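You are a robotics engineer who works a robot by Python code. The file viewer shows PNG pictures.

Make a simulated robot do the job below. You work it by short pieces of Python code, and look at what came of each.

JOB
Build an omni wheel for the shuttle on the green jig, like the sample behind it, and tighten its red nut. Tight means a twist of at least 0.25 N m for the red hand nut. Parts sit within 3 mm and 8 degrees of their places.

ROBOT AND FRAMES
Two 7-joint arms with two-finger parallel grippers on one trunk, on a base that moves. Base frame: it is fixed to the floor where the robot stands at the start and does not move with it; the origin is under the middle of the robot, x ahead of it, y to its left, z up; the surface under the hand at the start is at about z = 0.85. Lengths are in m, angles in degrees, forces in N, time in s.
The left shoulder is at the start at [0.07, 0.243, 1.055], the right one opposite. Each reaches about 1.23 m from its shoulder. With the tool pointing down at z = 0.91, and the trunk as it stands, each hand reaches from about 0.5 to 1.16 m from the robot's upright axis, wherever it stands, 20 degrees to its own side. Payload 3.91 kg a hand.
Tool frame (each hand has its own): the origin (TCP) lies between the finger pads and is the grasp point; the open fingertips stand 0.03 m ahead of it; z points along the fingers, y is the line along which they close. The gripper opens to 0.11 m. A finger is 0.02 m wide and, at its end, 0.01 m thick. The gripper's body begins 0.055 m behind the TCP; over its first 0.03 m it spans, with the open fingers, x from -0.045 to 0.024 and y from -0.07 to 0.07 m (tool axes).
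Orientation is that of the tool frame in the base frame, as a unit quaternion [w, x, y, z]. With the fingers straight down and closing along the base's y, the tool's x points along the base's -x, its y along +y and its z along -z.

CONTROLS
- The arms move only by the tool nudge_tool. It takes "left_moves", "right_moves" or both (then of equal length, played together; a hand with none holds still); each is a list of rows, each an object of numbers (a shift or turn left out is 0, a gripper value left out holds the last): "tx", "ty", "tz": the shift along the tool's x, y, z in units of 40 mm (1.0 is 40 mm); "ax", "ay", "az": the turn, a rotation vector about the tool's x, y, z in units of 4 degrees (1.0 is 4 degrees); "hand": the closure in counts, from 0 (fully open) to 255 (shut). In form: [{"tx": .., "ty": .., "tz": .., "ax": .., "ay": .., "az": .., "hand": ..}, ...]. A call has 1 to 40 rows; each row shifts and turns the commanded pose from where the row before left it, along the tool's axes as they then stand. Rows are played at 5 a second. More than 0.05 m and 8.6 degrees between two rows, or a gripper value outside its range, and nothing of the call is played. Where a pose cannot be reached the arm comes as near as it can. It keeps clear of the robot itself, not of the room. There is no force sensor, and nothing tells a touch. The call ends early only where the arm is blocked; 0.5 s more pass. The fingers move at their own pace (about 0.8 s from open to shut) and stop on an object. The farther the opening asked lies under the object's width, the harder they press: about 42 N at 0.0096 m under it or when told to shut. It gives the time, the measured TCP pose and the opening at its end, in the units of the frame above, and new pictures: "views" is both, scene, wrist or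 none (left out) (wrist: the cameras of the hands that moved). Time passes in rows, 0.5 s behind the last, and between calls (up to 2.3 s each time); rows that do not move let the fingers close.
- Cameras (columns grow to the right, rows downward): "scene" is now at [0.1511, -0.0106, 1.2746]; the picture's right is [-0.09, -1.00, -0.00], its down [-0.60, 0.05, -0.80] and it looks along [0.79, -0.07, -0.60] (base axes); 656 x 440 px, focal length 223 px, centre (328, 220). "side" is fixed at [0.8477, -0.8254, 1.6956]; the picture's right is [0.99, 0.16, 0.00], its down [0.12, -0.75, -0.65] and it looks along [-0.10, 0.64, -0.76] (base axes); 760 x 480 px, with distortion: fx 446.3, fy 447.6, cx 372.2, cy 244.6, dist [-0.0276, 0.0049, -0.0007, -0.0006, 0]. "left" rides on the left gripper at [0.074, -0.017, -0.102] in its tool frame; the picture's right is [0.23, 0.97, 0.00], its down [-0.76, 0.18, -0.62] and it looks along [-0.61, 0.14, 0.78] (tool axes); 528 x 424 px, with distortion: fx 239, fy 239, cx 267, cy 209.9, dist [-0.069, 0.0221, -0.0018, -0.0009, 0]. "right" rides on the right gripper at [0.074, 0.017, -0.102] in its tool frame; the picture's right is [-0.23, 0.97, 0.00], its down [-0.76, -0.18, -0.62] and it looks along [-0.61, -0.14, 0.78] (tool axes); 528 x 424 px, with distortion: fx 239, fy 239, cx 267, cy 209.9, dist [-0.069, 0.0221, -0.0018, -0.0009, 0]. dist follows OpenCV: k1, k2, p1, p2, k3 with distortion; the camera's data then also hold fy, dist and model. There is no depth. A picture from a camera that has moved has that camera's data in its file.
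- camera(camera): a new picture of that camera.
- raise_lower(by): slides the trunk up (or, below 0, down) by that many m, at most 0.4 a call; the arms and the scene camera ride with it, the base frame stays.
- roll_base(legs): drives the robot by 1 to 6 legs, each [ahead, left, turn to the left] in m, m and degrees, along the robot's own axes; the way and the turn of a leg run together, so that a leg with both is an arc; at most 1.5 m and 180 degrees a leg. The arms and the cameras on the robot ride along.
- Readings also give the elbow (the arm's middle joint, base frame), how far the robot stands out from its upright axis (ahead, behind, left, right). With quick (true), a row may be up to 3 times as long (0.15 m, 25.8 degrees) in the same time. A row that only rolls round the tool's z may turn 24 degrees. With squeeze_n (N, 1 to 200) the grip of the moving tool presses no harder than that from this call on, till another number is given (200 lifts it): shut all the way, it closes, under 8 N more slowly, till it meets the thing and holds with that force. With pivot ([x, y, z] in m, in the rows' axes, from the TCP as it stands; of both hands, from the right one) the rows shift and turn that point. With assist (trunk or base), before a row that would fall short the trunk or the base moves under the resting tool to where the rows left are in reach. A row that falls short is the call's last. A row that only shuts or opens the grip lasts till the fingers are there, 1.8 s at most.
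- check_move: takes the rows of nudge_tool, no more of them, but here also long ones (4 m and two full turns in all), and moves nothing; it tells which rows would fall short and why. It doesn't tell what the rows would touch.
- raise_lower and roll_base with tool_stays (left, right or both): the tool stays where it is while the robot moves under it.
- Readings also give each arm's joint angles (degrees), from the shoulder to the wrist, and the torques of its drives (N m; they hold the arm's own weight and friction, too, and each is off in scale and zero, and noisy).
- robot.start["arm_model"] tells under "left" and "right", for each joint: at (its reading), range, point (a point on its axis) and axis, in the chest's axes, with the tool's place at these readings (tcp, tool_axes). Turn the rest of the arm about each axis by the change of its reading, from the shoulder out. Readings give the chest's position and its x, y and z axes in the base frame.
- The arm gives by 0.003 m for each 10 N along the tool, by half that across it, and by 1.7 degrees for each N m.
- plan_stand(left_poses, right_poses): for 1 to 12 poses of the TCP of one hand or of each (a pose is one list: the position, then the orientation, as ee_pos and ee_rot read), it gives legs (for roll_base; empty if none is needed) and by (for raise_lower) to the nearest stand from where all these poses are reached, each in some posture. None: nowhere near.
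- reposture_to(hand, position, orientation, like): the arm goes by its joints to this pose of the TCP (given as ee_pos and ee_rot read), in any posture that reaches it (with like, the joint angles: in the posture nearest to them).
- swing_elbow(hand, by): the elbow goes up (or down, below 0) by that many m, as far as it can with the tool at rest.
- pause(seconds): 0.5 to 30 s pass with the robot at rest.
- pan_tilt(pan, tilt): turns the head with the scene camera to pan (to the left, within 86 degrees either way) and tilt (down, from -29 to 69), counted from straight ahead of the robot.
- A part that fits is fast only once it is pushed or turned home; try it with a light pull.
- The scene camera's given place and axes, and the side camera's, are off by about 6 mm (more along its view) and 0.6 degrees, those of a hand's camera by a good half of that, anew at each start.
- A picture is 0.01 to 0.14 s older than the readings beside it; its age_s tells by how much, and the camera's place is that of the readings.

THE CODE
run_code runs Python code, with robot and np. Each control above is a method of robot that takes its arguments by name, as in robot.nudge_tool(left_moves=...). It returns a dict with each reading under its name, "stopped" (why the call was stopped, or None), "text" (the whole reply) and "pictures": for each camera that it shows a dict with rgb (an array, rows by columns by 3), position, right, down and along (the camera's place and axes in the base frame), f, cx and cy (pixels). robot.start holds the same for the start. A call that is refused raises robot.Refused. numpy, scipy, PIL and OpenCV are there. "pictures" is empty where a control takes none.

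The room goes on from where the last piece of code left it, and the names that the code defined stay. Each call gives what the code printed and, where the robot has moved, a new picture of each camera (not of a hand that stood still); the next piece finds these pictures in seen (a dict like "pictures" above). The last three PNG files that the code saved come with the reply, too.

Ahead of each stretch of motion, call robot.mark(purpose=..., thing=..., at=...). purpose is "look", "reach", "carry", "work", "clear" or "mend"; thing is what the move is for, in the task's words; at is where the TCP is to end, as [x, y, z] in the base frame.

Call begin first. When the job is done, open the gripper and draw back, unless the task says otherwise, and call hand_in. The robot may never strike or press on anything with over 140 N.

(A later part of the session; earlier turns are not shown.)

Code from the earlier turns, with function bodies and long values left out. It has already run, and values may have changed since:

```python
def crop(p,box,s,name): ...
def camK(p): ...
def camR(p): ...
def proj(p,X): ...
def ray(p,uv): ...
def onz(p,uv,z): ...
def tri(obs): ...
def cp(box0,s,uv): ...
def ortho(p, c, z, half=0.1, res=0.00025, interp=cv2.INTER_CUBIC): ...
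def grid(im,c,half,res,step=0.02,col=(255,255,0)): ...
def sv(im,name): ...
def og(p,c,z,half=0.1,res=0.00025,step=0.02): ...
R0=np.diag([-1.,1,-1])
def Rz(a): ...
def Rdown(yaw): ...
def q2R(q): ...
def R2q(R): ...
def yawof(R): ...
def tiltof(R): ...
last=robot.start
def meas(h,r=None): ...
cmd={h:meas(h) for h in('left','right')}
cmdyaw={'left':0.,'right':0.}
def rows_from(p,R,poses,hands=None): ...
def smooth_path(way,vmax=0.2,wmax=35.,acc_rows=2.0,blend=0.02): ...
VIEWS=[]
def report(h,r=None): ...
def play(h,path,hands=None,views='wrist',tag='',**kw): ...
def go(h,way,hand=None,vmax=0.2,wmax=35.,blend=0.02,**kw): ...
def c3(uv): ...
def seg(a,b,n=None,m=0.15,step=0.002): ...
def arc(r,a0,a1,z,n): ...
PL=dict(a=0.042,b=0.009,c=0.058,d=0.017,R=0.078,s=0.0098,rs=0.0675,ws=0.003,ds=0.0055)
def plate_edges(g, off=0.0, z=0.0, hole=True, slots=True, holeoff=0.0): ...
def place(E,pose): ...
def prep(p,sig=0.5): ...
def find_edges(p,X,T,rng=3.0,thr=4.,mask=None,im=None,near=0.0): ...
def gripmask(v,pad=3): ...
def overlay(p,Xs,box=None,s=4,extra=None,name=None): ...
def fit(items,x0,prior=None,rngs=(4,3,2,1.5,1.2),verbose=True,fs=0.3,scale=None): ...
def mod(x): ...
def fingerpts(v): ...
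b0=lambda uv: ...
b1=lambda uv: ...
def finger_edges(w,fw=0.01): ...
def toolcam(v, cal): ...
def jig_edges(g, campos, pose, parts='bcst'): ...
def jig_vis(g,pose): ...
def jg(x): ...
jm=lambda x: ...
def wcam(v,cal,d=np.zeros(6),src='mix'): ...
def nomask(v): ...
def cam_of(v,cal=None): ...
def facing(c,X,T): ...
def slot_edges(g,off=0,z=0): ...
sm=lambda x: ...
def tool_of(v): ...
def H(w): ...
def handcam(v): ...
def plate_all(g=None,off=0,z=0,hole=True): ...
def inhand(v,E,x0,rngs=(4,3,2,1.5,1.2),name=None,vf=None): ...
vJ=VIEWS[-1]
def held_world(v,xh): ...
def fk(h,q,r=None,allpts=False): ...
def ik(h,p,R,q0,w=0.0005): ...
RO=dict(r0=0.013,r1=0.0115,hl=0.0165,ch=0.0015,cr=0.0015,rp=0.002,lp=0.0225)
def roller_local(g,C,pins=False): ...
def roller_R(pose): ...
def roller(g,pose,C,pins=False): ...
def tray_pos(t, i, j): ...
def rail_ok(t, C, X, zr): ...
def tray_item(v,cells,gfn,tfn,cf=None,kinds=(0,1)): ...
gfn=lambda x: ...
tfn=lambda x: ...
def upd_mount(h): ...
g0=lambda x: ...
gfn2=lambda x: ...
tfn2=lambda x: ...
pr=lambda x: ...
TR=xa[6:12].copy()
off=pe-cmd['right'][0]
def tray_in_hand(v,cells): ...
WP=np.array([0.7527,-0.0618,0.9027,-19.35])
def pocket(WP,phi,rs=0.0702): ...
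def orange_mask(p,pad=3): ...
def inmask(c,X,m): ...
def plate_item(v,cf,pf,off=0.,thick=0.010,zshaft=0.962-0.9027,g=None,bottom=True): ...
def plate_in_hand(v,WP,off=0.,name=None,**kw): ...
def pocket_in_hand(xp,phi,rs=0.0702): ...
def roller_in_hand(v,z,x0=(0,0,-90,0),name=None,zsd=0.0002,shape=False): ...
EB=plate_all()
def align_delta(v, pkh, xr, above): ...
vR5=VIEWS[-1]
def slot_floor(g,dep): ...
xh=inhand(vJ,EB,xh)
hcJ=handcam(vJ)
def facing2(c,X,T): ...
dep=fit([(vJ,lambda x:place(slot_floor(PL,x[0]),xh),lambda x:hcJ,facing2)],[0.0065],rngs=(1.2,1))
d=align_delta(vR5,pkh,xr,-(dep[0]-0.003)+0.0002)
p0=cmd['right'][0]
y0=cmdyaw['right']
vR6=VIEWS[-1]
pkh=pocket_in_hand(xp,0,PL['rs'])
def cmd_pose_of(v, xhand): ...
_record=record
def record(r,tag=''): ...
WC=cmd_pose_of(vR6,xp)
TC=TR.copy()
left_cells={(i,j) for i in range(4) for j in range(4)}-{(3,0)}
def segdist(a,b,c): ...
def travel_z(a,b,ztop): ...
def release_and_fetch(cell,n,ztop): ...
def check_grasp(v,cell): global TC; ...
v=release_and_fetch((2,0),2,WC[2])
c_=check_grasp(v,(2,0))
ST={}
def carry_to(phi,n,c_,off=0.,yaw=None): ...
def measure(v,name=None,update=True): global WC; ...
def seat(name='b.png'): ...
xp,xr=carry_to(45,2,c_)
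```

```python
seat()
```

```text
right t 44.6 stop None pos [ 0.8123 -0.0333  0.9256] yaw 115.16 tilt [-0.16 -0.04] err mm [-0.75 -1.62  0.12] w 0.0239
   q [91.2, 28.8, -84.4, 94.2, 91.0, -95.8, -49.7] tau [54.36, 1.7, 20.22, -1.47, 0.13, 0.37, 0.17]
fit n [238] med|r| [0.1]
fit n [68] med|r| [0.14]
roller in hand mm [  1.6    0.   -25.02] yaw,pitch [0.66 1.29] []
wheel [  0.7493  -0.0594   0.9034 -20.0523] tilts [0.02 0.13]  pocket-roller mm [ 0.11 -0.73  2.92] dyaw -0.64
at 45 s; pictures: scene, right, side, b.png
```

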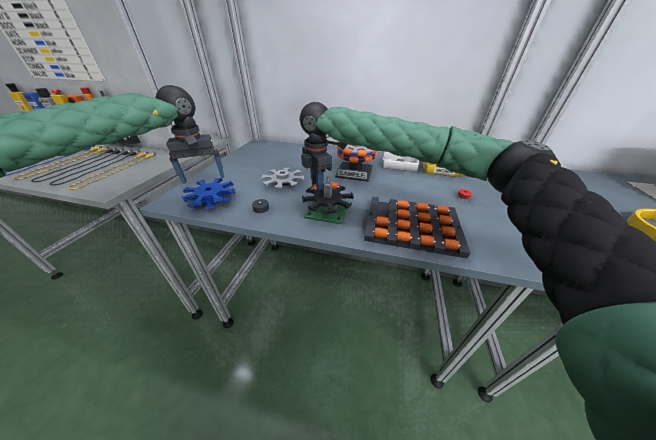

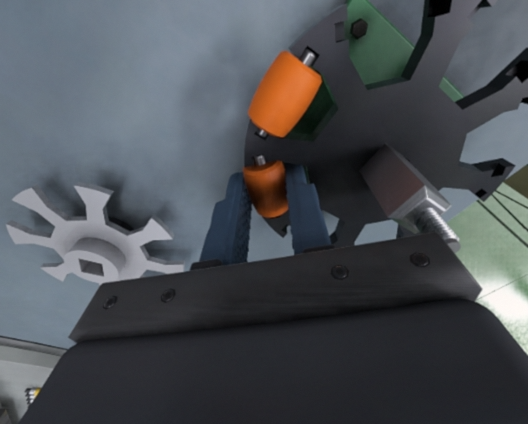

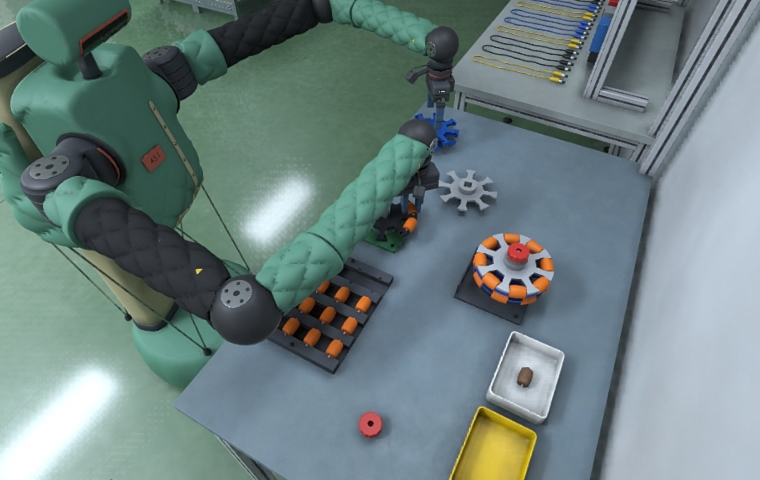

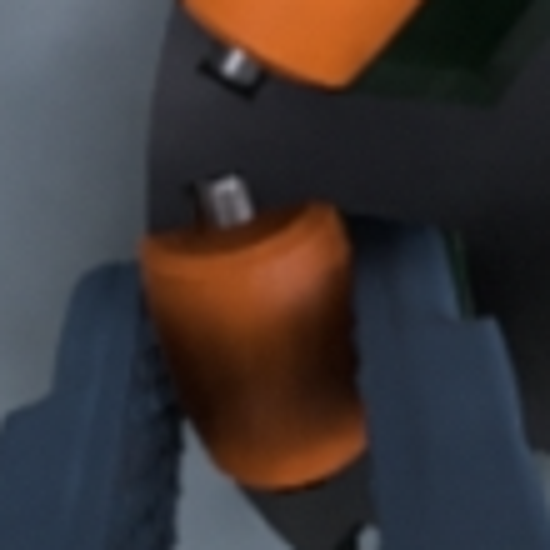

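```python
def seated_ok():
    e=(ST['pkh']-ST['xr'][:3])*1e3
    return abs(e[0])<1.3 and abs(e[1])<1.2 and e[2]>1.7 and abs(ST['xr'][4])<4
def nextone(cell,n,phi,off=0.):
    assert seated_ok(),'not seated'
    v=release_and_fetch(cell,n,WC[2]); assert last['stopped'] is None
    assert 0.022<last['right_grip_width']<0.027,'grip'
    c_=check_grasp(v,cell); assert abs(c_[0])<0.004
    return carry_to(phi,n,c_,off)
WC[2]=0.9028
nextone((1,0),3,90);
```

```text
right t 49.6 stop None pos [ 0.6569 -0.2145  0.8926] yaw 70.46 tilt [-0.35 -0.1 ] err mm [-1.66 -1.86  1.03] w 0.0239
   q [89.1, 53.8, -85.2, 120.6, 91.4, -93.8, -3.6] tau [40.85, 1.1, 18.51, -2.48, -0.52, 0.61, 0.2]
fit n [316] med|r| [0.18]
cell in hand [ -0.37   0.53 -25.81] -0.29 from 5
right t 53.8 stop None pos [0.7709 0.0049 0.9475] yaw -19.23 tilt [ 0.21 -0.15] err mm [-2.24 -1.07 -0.11] w 0.0239
   q [97.7, 27.2, -90.0, 98.1, 96.6, -92.3, 90.3] tau [53.07, 1.01, 20.12, -2.82, -0.07, 0.54, 0.15]
fit n [291] med|r| [0.11]
fit n [87] med|r| [0.18]
roller in hand mm [ -0.16  -0.41 -25.71] yaw,pitch [-0.91  0.4 ] []
wheel [  0.7504  -0.0627   0.9021 -20.1358] tilts [-0.03  0.14]  pocket-roller mm [  2.45  -1.72 -19.83] dyaw 0.23
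at 54 s; pictures: scene, right, side, a.png
```

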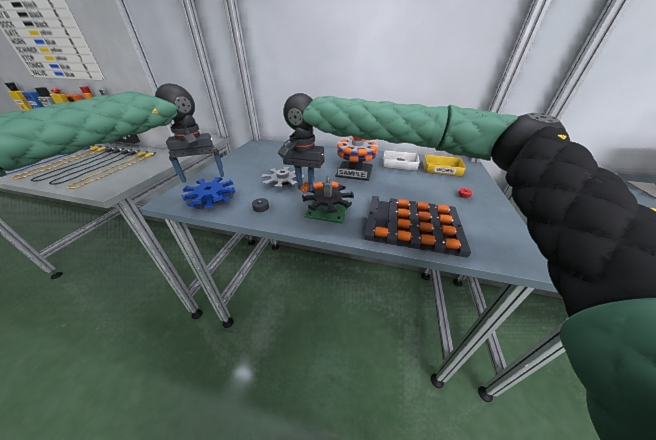

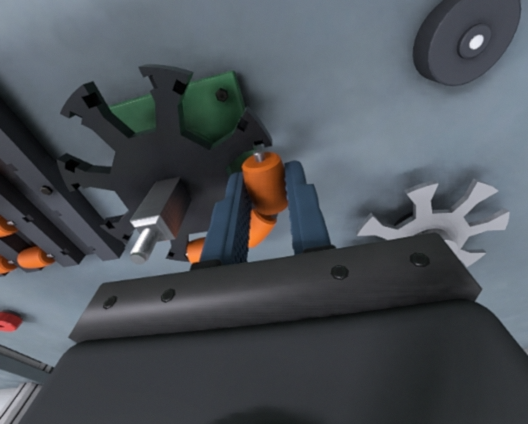

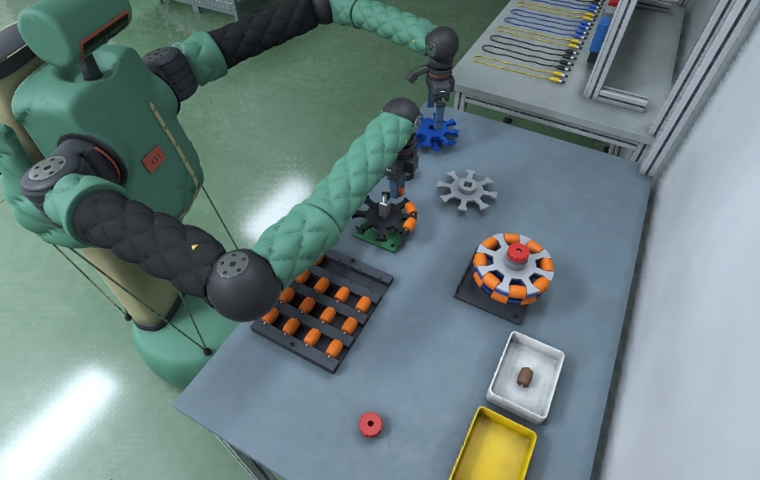

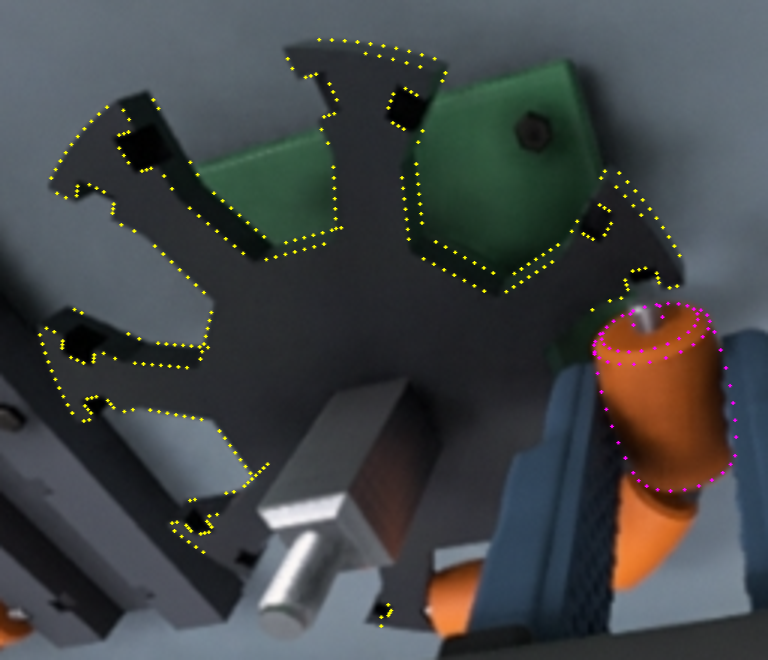

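```python
def roller_in_hand(v,z,x0=(0,0,-90,0),name=None,zsd=0.0002):
    hc=handcam(v); C=hc['position']
    def m(x):
        E=roller(RO,x[:5],C,True); m.last=E; return E[0],E[1]
    def vf(c,X,T):
        E=m.last; near_pad=(X[:,1]>v['w']/2-0.0012)|(X[:,1]<-v['w']/2-0.0003)
        ok=E[2]&~near_pad
        pin=proj(hc,np.array([[-s,0,X[:,2].mean()] for s in np.linspace(0.017,0.023,5)])+[X[:,0].mean(),0,0]); uv=proj(hc,X)
        dd=np.linalg.norm(uv[:,None]-pin[None],axis=2).min(1)
        return ok&((dd>7.5)|(E[3]==2))
    x=fit([(nomask(v),m,lambda x:hc,vf)],[x0[0],x0[1],z,x0[2],x0[3]],prior=lambda x:np.r_[(x[2]-z)/zsd,x[4]/2.,(x[1]+0.00004)/0.00012,(x[3]+89.8)/0.5],rngs=(2.5,1.5,1.2,1.0))
    print('roller in hand mm',np.round(x[:3]*1e3,2),'yaw,pitch',np.round(x[3:5]+[90,0],2))
    if name: X,T=m(x); overlay(hc,[X[vf(hc,X,T)]],box=(225,130,310,230),s=8,name=name)
    return x
xp,xr=measure(ST['v'],None,False); roller_in_hand(ST['v'],ST['c'][2],(ST['c'][0],0,-90,0),name='a.png');
```

```text
fit n [291] med|r| [0.11]
fit n [89] med|r| [0.18]
roller in hand mm [ -0.14  -0.05 -25.7 ] yaw,pitch [0.1  0.43]
wheel [  0.7504  -0.0627   0.9021 -20.1358] tilts [-0.03  0.14]  pocket-roller mm [  2.43  -2.08 -19.84] dyaw -0.78
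fit n [89] med|r| [0.18]
roller in hand mm [ -0.09  -0.06 -25.78] yaw,pitch [0.11 0.44]
at 54 s; pictures: a.png
```

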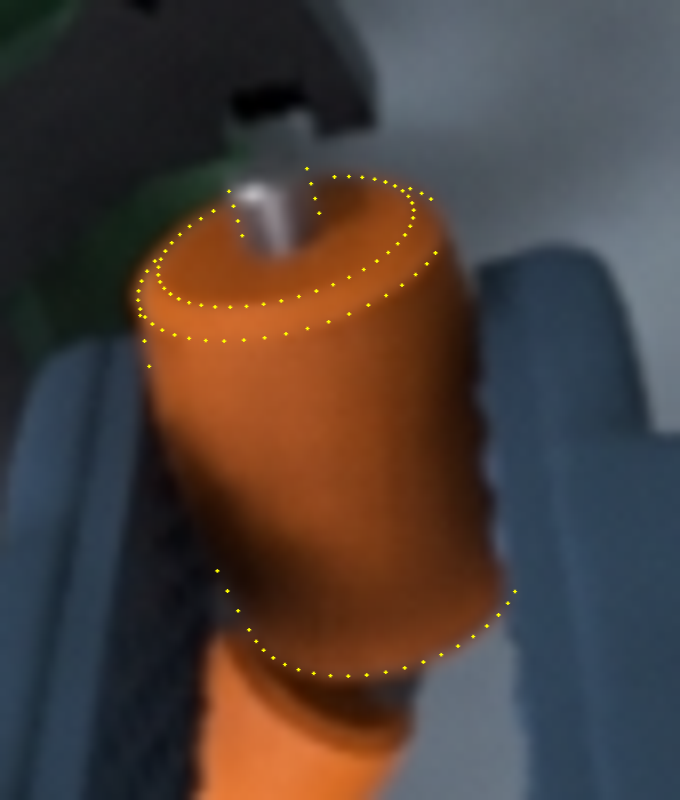

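```python
seat(); print(seated_ok())
```

```text
right t 55.5 stop None pos [0.7748 0.0027 0.9259] yaw -20.04 tilt [-0.04 -0.23] err mm [ 0.07 -0.5   0.74] w 0.0239
   q [96.6, 27.4, -91.0, 98.3, 95.4, -91.0, 90.9] tau [52.21, 0.81, 19.44, -2.46, 0.09, 0.32, 0.16]
fit n [295] med|r| [0.12]
fit n [61] med|r| [0.19]
roller in hand mm [  0.14  -0.07 -25.69] yaw,pitch [0.13 1.44]
wheel [  0.7505  -0.0627   0.9022 -19.9528] tilts [0.03 0.07]  pocket-roller mm [-0.42  0.09  2.78] dyaw 0.03
True
at 56 s; pictures: scene, right, side, b.png
```

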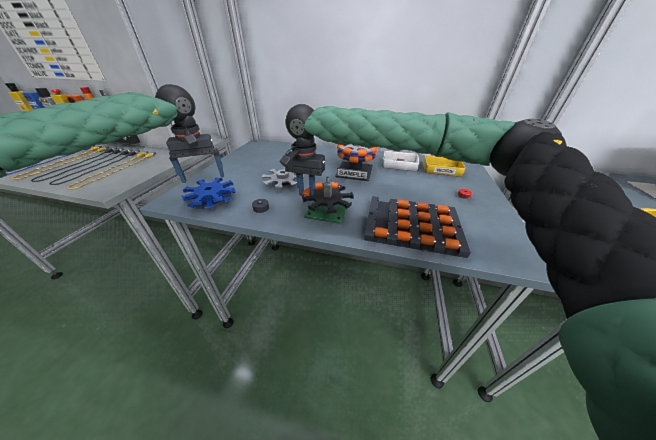

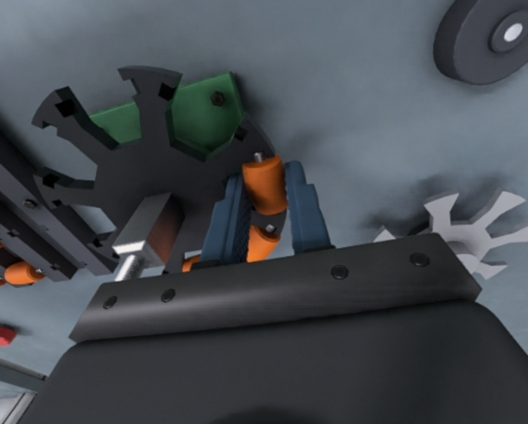

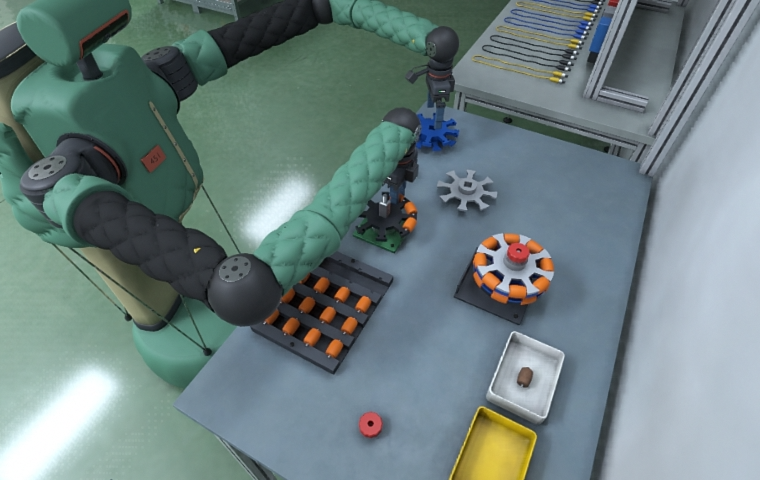

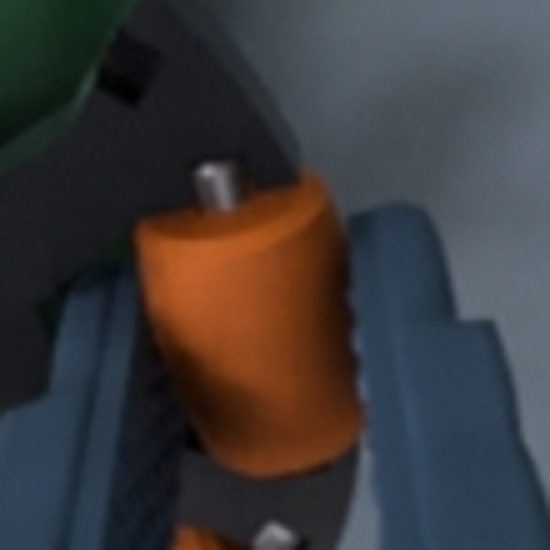

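```python
def hover_ok():
    e=(ST['pkh']-ST['xr'][:3])*1e3
    return abs(e[0])<4.5 and abs(e[1])<4.5 and -22<e[2]<-16 and abs(ST['xr'][4])<2.5 and abs(ST['dy'])<2.5 and np.abs(ST['xp'][4:]).max()<0.7
def cycle(cell,n,phi,off=0.):
    nextone(cell,n,phi,off); assert last['stopped'] is None and hover_ok(),'hover'
    seat(); print('seated',seated_ok())
cycle((0,0),4,135)
```

```text
right t 61.9 stop None pos [ 0.6063 -0.1949  0.8914] yaw 70.05 tilt [-0.25 -0.04] err mm [-1.15 -0.46  0.25] w 0.0239
   q [89.4, 54.4, -85.2, 127.1, 92.1, -93.5, 2.6] tau [39.82, 2.11, 18.82, -3.07, -1.05, 0.26, 0.1]
fit n [207] med|r| [0.16]
cell in hand [ -0.36   0.72 -24.33] 0.11 from 3
right t 64.5 stop None pos [0.7201 0.0009 0.9464] yaw 25.07 tilt [-0.09 -0.14] err mm [-0.05 -1.43  0.27] w 0.0239
   q [95.6, 29.5, -86.9, 105.7, 95.7, -94.2, 51.4] tau [51.68, 1.23, 20.13, -2.11, 0.05, 0.37, 0.1]
fit n [293] med|r| [0.1]
fit n [91] med|r| [0.12]
roller in hand mm [ -0.97  -0.05 -24.25] yaw,pitch [0.12 0.27]
wheel [  0.7513  -0.0612   0.9027 -20.0775] tilts [ 0.05 -0.12]  pocket-roller mm [  2.48  -0.49 -19.12] dyaw -0.41
right t 66.0 stop None pos [0.7229 0.0007 0.9257] yaw 25.07 tilt [-0.09 -0.14] err mm [ 0.3  -2.24  1.29] w 0.0239
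   q [94.2, 29.4, -87.6, 105.6, 94.2, -93.2, 51.3] tau [49.72, 0.83, 18.96, -1.92, 0.07, 0.22, 0.17]
fit n [283] med|r| [0.08]
fit n [74] med|r| [0.17]
roller in hand mm [ -0.78  -0.05 -24.27] yaw,pitch [0.2  0.76]
wheel [  0.751   -0.0614   0.9024 -20.745 ] tilts [ 0.02 -0.09]  pocket-roller mm [ 0.29 -0.07  2.26] dyaw -0.8
seated True
at 66 s; pictures: scene, right, side, a.png, b.png
```

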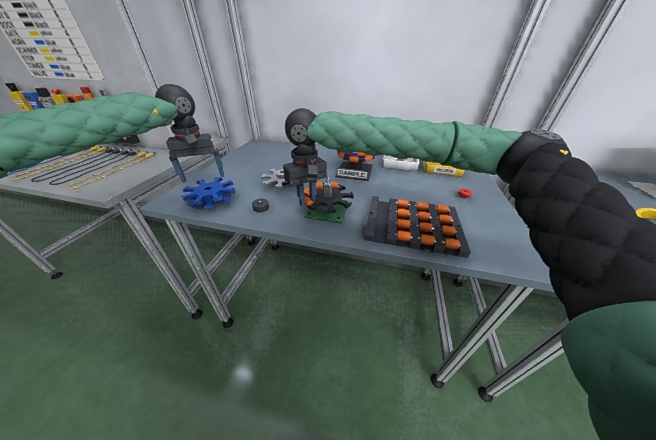

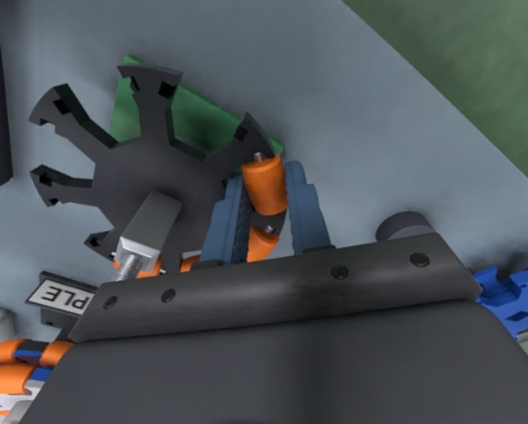

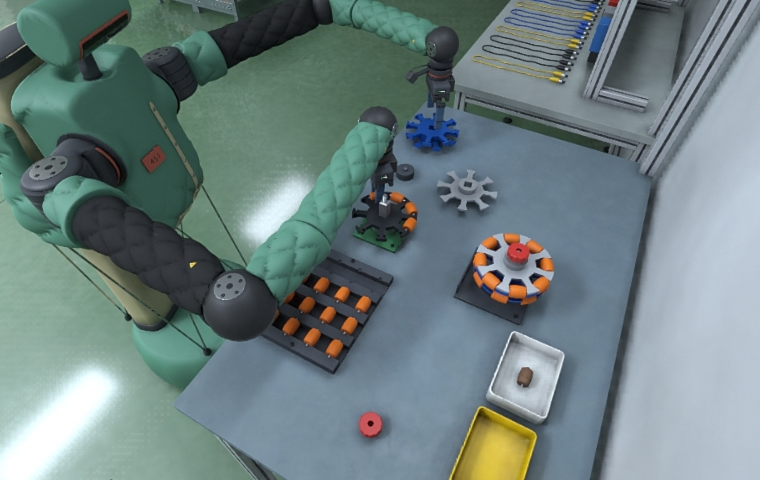

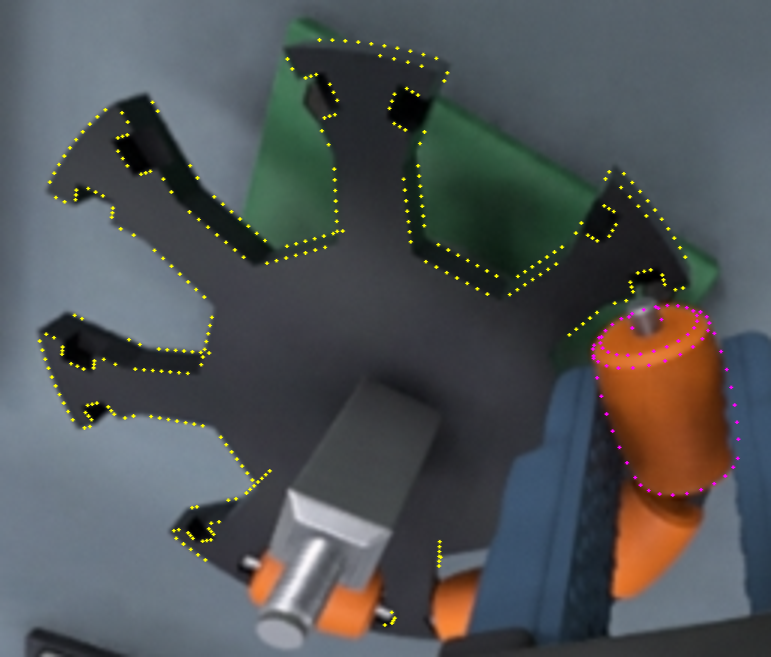

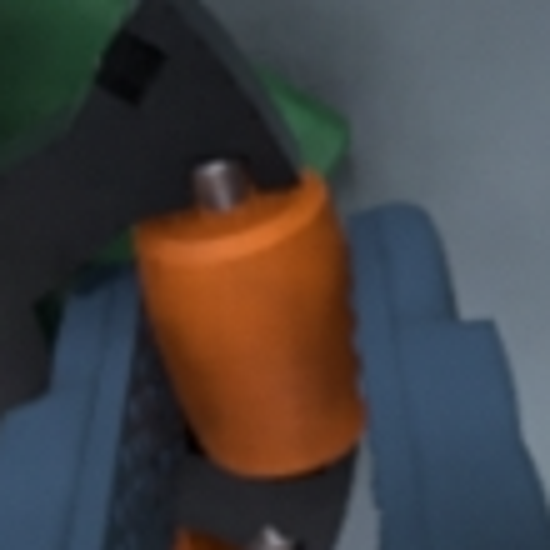

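```python
cycle((0,1),5,180)
```

```text
right t 71.8 stop None pos [ 0.5849 -0.253   0.8927] yaw 70.30 tilt [-0.09 -0.07] err mm [-1.54 -1.93  0.94] w 0.0239
   q [88.5, 61.6, -83.7, 130.1, 92.4, -94.3, -1.7] tau [34.16, 0.29, 17.07, -1.26, -0.01, 1.1, 0.23]
fit n [194] med|r| [0.18]
cell in hand [  0.28  -0.79 -26.08] 0.01 from 4
right t 75.2 stop None pos [ 0.684  -0.0382  0.9473] yaw 70.30 tilt [-0.09 -0.07] err mm [-0.33 -0.39 -0.58] w 0.0239
   q [93.3, 34.3, -83.7, 112.2, 95.2, -96.4, 8.1] tau [48.75, 0.3, 19.31, -2.23, -0.02, 0.3, 0.13]
fit n [264] med|r| [0.07]
fit n [93] med|r| [0.14]
roller in hand mm [  1.23  -0.08 -25.92] yaw,pitch [0.28 0.19]
wheel [  0.751   -0.0617   0.9039 -21.4235] tilts [-0.15 -0.12]  pocket-roller mm [  0.83  -0.53 -18.22] dyaw -1.76
right t 76.7 stop None pos [ 0.6848 -0.0382  0.9281] yaw 68.90 tilt [-0.19 -0.13] err mm [-0.31 -0.99  1.04] w 0.0239
   q [92.0, 34.4, -84.4, 112.4, 93.7, -95.6, 9.3] tau [48.29, 1.56, 19.53, -1.53, -0.06, 0.41, 0.21]
fit n [266] med|r| [0.08]
fit n [81] med|r| [0.13]
roller in hand mm [  1.49  -0.08 -25.95] yaw,pitch [0.37 0.91]
wheel [  0.7511  -0.061    0.9032 -21.6746] tilts [-0.19 -0.17]  pocket-roller mm [0.74 0.19 1.84] dyaw -0.61
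seated True
at 77 s; pictures: scene, right, side, a.png, b.png
```

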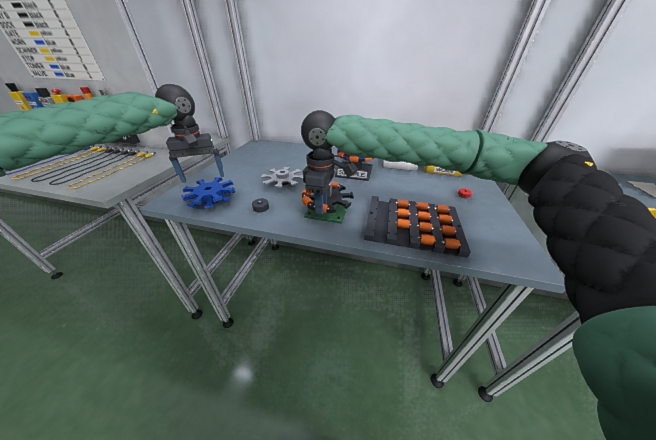

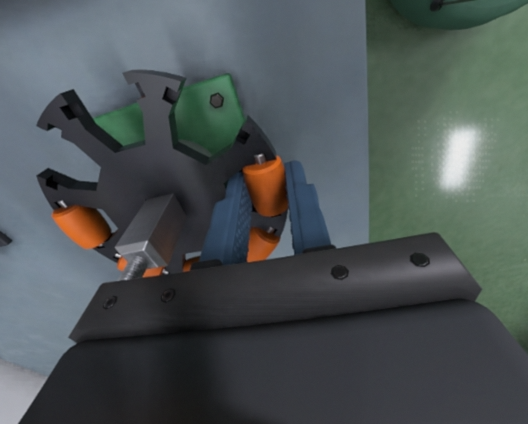

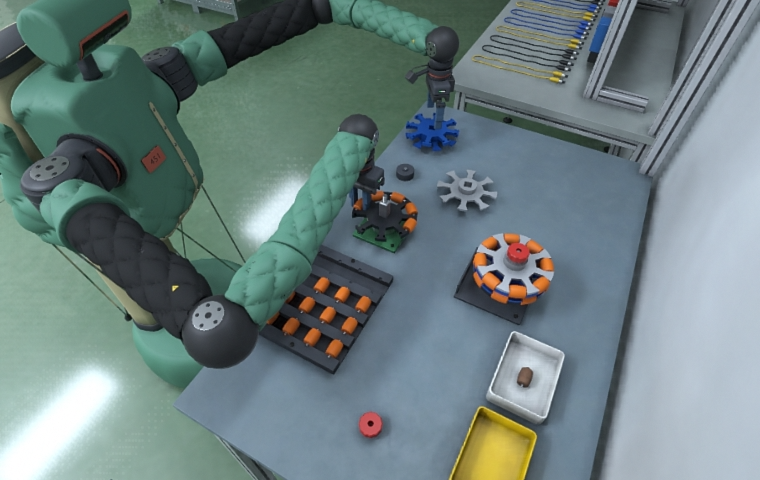

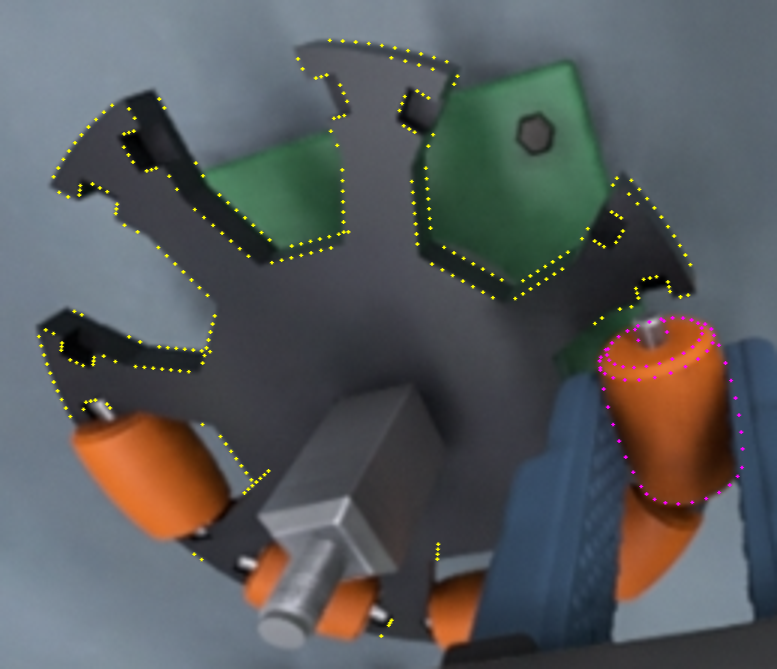

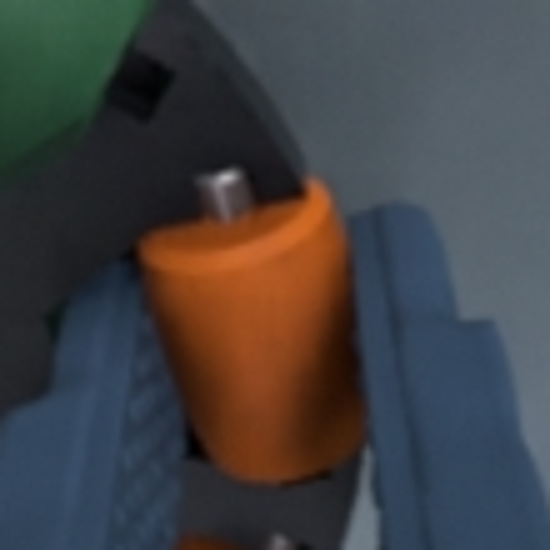

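```python
def release_path(pn):
    p0=cmd['right'][0]; y0=cmdyaw['right']; Mh=cmd['right'][1]@R0
    out=np.sign(ST['pkh'][1]-ST['xp'][1])
    sh=Mh@np.array([np.clip(ST['pkh'][0],-0.002,0.002)*0.8,np.clip(ST['xr'][1]*0+0.5*ST['pkh'][1]+out*0.0005,-0.001,0.001),0])
    p1=p0+sh
    return p1,y0,[(p0+sh*0.5,y0),(p1,y0),(p1,y0)],[H(0.0288),None,None]
def release_and_fetch(cell,n,ztop):
    p0,y0,path,hands=release_path(n)
    yaw=TC[3]+90; tg=tray_pos(TC,*cell)-Rz(yaw)@np.array([0.0003,0,-0.0252])
    robot.mark(purpose='clear',thing='roller %d'%(n-1),at=[float(p0[0]),float(p0[1]),float(p0[2]+0.04)])
    zt=travel_z(p0,tg,ztop)
    way=[(p0,y0),(np.r_[p0[:2],zt+0.005],y0),(np.r_[tg[:2],zt-0.012 if zt<1.01 else zt-0.02],yaw),(tg,yaw)]
    pp=smooth_path(way,vmax=0.22,wmax=40,blend=[0.018,0.04],acc_rows=3)
    path+=pp+[pp[-1]]*2
    hands+=[None]*(len(pp)+1)+[255]
    k=next(i for i,q in enumerate(path) if q[0][2]>p0[2]+0.022); hands[k+1]=H(0.037)
    robot.mark(purpose='reach',thing='roller %d'%n,at=[float(a) for a in tg])
    r=play('right',path,hands,tag='grip roller %d'%n,squeeze_n=20)
    left_cells.discard(cell)
    return VIEWS[-1]
cycle((1,1),6,225)
```

```text
right t 81.6 stop None pos [ 0.6378 -0.2719  0.8906] yaw 70.21 tilt [-0.19 -0.13] err mm [ 0.2  -2.23 -0.54] w 0.0239
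   q [88.1, 60.8, -84.0, 123.5, 91.2, -94.1, -7.5] tau [36.71, 2.12, 18.26, -0.95, -0.04, 0.36, 0.18]
fit n [241] med|r| [0.19]
cell in hand [  1.81   0.34 -25.01] 0.03 from 5
right t 84.2 stop None pos [ 0.6855 -0.0934  0.9476] yaw 114.34 tilt [-0.22 -0.13] err mm [-2.09 -1.16  0.79] w 0.0238
   q [91.4, 39.8, -81.8, 113.9, 94.3, -97.8, -39.8] tau [47.34, 0.54, 19.03, -1.9, -0.04, 0.49, 0.13]
fit n [225] med|r| [0.08]
fit n [81] med|r| [0.11]
roller in hand mm [  1.64  -0.07 -24.93] yaw,pitch [0.29 0.64]
wheel [  0.7504  -0.0601   0.9031 -21.3788] tilts [-0.16 -0.12]  pocket-roller mm [  2.62  -0.18 -19.  ] dyaw -0.99
right t 85.7 stop None pos [ 0.6855 -0.0901  0.9252] yaw 113.67 tilt [-0.13 -0.19] err mm [-1.18 -0.32 -0.01] w 0.0238
   q [90.0, 39.6, -82.5, 114.3, 92.7, -96.8, -39.0] tau [46.99, 1.46, 19.07, -1.1, -0.08, 0.44, 0.16]
fit n [237] med|r| [0.09]
fit n [64] med|r| [0.21]
roller in hand mm [  2.    -0.08 -24.89] yaw,pitch [0.29 2.1 ]
wheel [  0.7507  -0.0611   0.9035 -21.8882] tilts [-0.31 -0.07]  pocket-roller mm [-0.74  0.14  2.81] dyaw -0.66
seated True
at 86 s; pictures: scene, right, side, a.png, b.png
```

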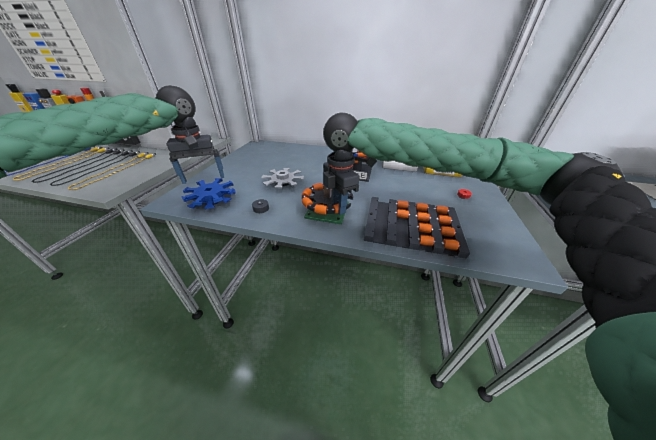

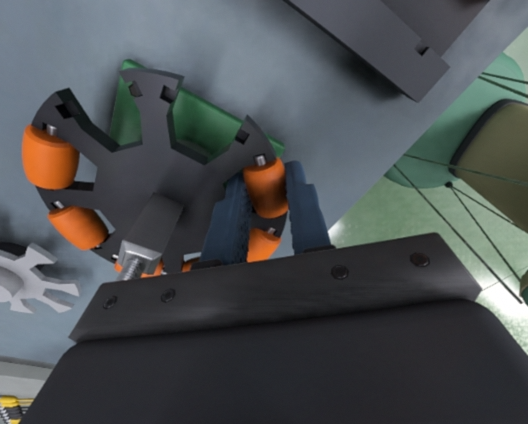

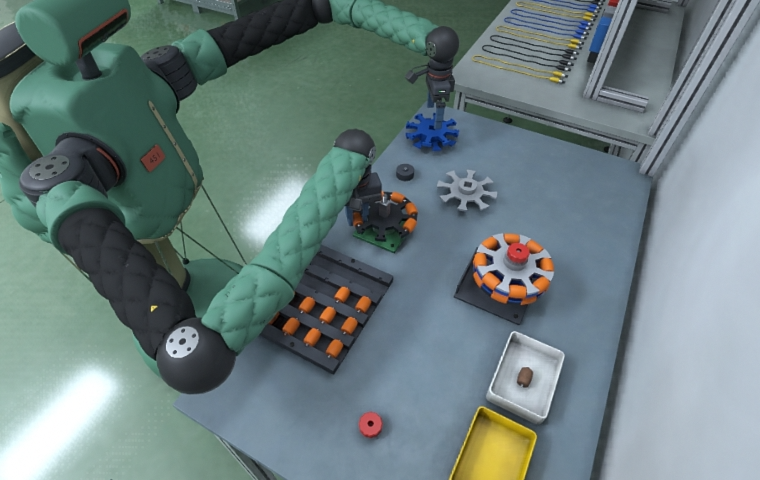

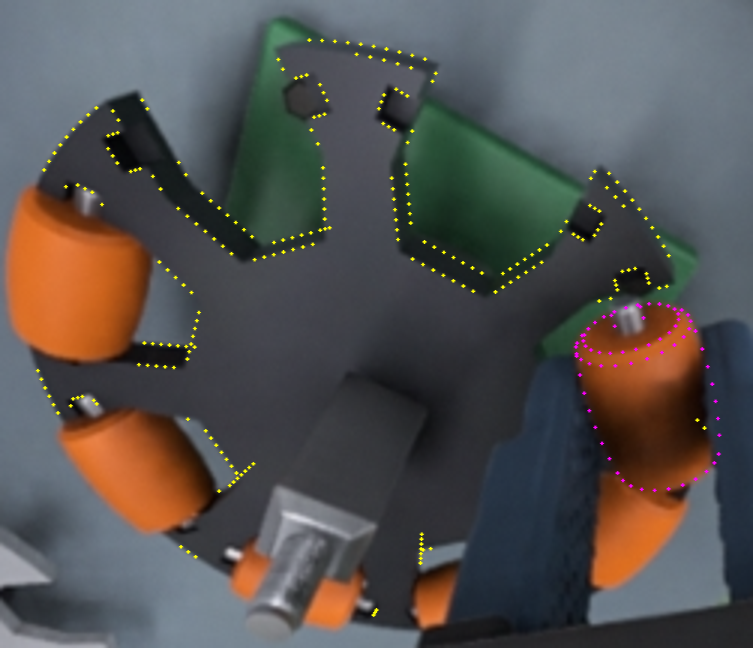

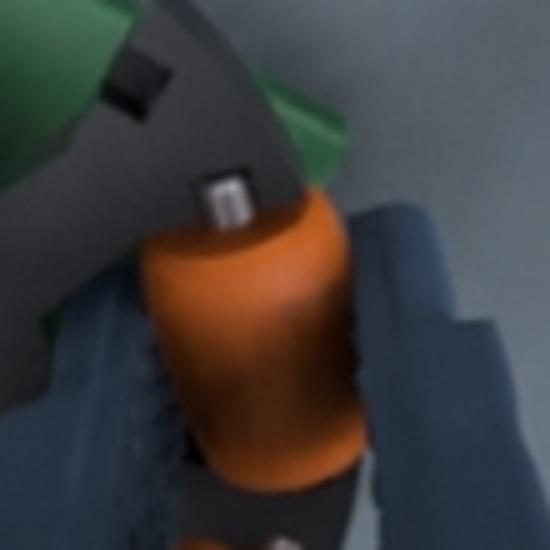

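```python
cycle((2,1),7,270)
```

```text
right t 90.7 stop None pos [ 0.6895 -0.2889  0.8916] yaw 70.05 tilt [ 0.13 -0.19] err mm [ 1.1  -1.99  0.33] w 0.0239
   q [89.1, 59.1, -84.8, 116.6, 91.0, -94.1, -12.7] tau [38.11, 2.04, 18.44, -1.72, -0.27, 0.66, 0.17]
fit n [220] med|r| [0.15]
cell in hand [  0.2    0.39 -24.97] -0.06 from 5
right t 94.4 stop None pos [ 0.7251 -0.1268  0.947 ] yaw -20.98 tilt [0.04 0.23] err mm [ 0.17 -0.56  0.23] w 0.0239
   q [93.8, 42.0, -85.1, 109.9, 94.9, -95.6, 89.3] tau [48.1, 0.08, 19.18, -2.81, -0.12, 0.45, 0.13]
fit n [204] med|r| [0.1]
fit n [92] med|r| [0.13]
roller in hand mm [  0.53  -0.03 -25.06] yaw,pitch [0.27 0.71]
wheel [  0.7524  -0.0618   0.9029 -21.6689] tilts [-0.17 -0.09]  pocket-roller mm [  1.23  -0.17 -18.6 ] dyaw -0.9
right t 95.7 stop None pos [ 0.7259 -0.129   0.9258] yaw -21.79 tilt [-0.18  0.27] err mm [-0.11 -2.15  0.23] w 0.0239
   q [93.3, 42.1, -86.6, 110.0, 93.9, -94.0, 89.9] tau [48.15, 0.46, 19.89, -1.58, 0.02, 0.46, 0.15]
fit n [177] med|r| [0.08]
fit n [67] med|r| [0.17]
roller in hand mm [  0.5   -0.02 -24.97] yaw,pitch [0.26 0.81]
wheel [  0.7521  -0.0618   0.903  -21.6466] tilts [-0.02 -0.03]  pocket-roller mm [-0.24 -0.11  2.47] dyaw -0.11
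seated True
at 96 s; pictures: scene, right, side, a.png, b.png
```

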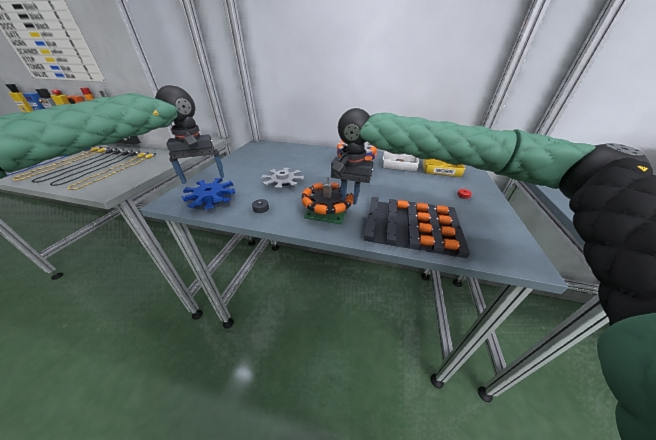

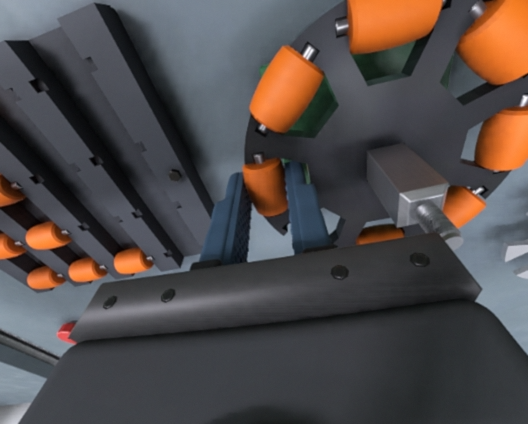

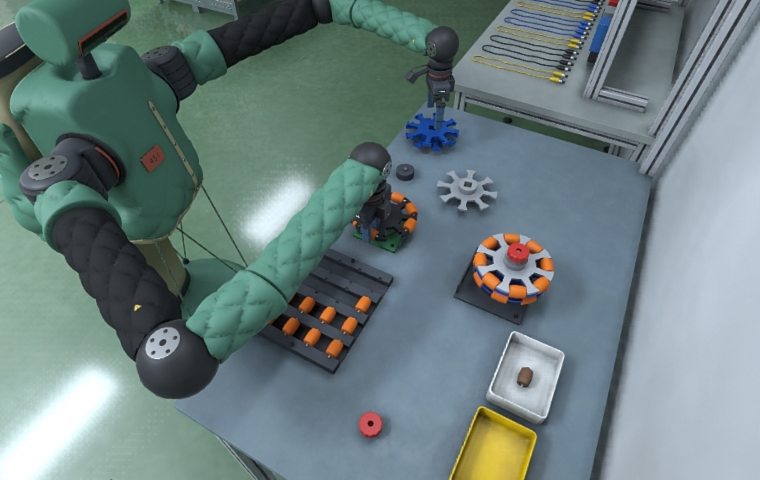

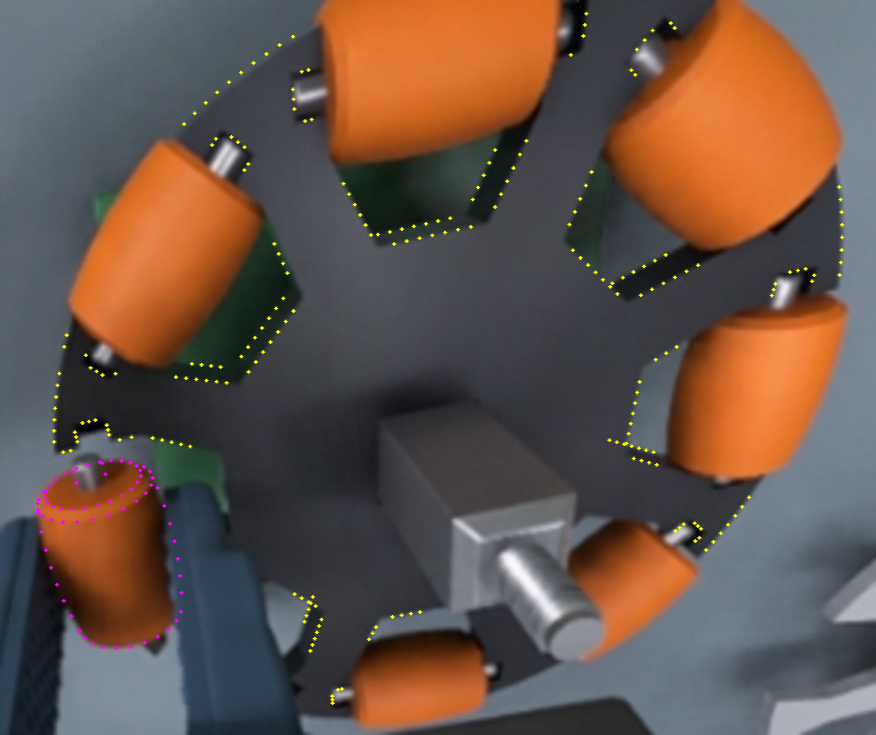

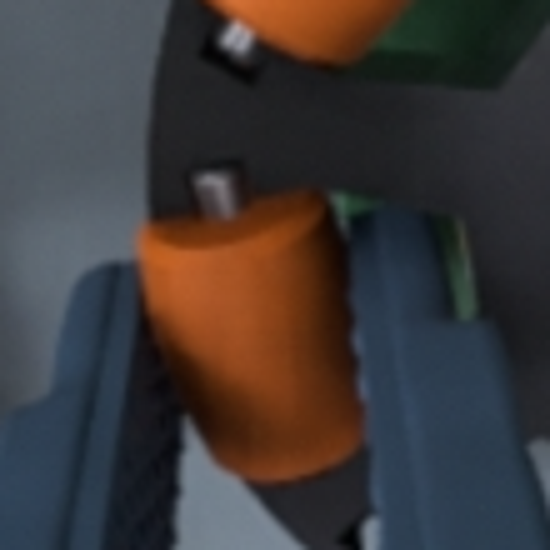

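```python
cycle((3,1),8,315)
```

```text
right t 102.3 stop None pos [ 0.738  -0.3063  0.8907] yaw 69.96 tilt [-0.12 -0.23] err mm [-0.79 -1.09 -0.73] w 0.0239
   q [88.1, 57.2, -84.0, 109.6, 89.9, -94.3, -17.6] tau [42.41, 0.88, 19.91, -0.26, 0.19, 0.96, 0.14]
fit n [141] med|r| [0.18]
cell in hand [  0.26  -1.21 -23.89] -0.08 from 3
right t 105.6 stop None pos [ 0.7779 -0.1263  0.9453] yaw 23.79 tilt [0.06 0.25] err mm [-1.07 -0.51 -0.39] w 0.0239
   q [93.7, 39.1, -85.1, 102.3, 93.8, -95.9, 39.7] tau [49.99, 0.34, 19.81, -1.65, -0.04, 0.47, 0.14]
fit n [188] med|r| [0.1]
fit n [91] med|r| [0.12]
roller in hand mm [  1.51  -0.04 -23.83] yaw,pitch [0.44 0.33]
wheel [  0.7529  -0.0611   0.9041 -20.6582] tilts [0.03 0.22]  pocket-roller mm [  1.37  -0.45 -17.77] dyaw 0.26
right t 107.0 stop None pos [ 0.7792 -0.1256  0.9249] yaw 23.79 tilt [0.06 0.25] err mm [-1.2   0.05 -0.41] w 0.0239
   q [92.4, 39.2, -85.5, 102.4, 92.5, -94.9, 39.6] tau [50.21, 0.46, 19.83, -1.89, -0.11, 0.34, 0.19]
fit n [171] med|r| [0.08]
fit n [73] med|r| [0.19]
roller in hand mm [  1.68  -0.04 -23.85] yaw,pitch [0.39 0.81]
wheel [  0.7527  -0.0609   0.9037 -20.4941] tilts [-0.03  0.22]  pocket-roller mm [-0.02  0.26  2.27] dyaw 0.24
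seated True
at 107 s; pictures: scene, right, side, a.png, b.png
```

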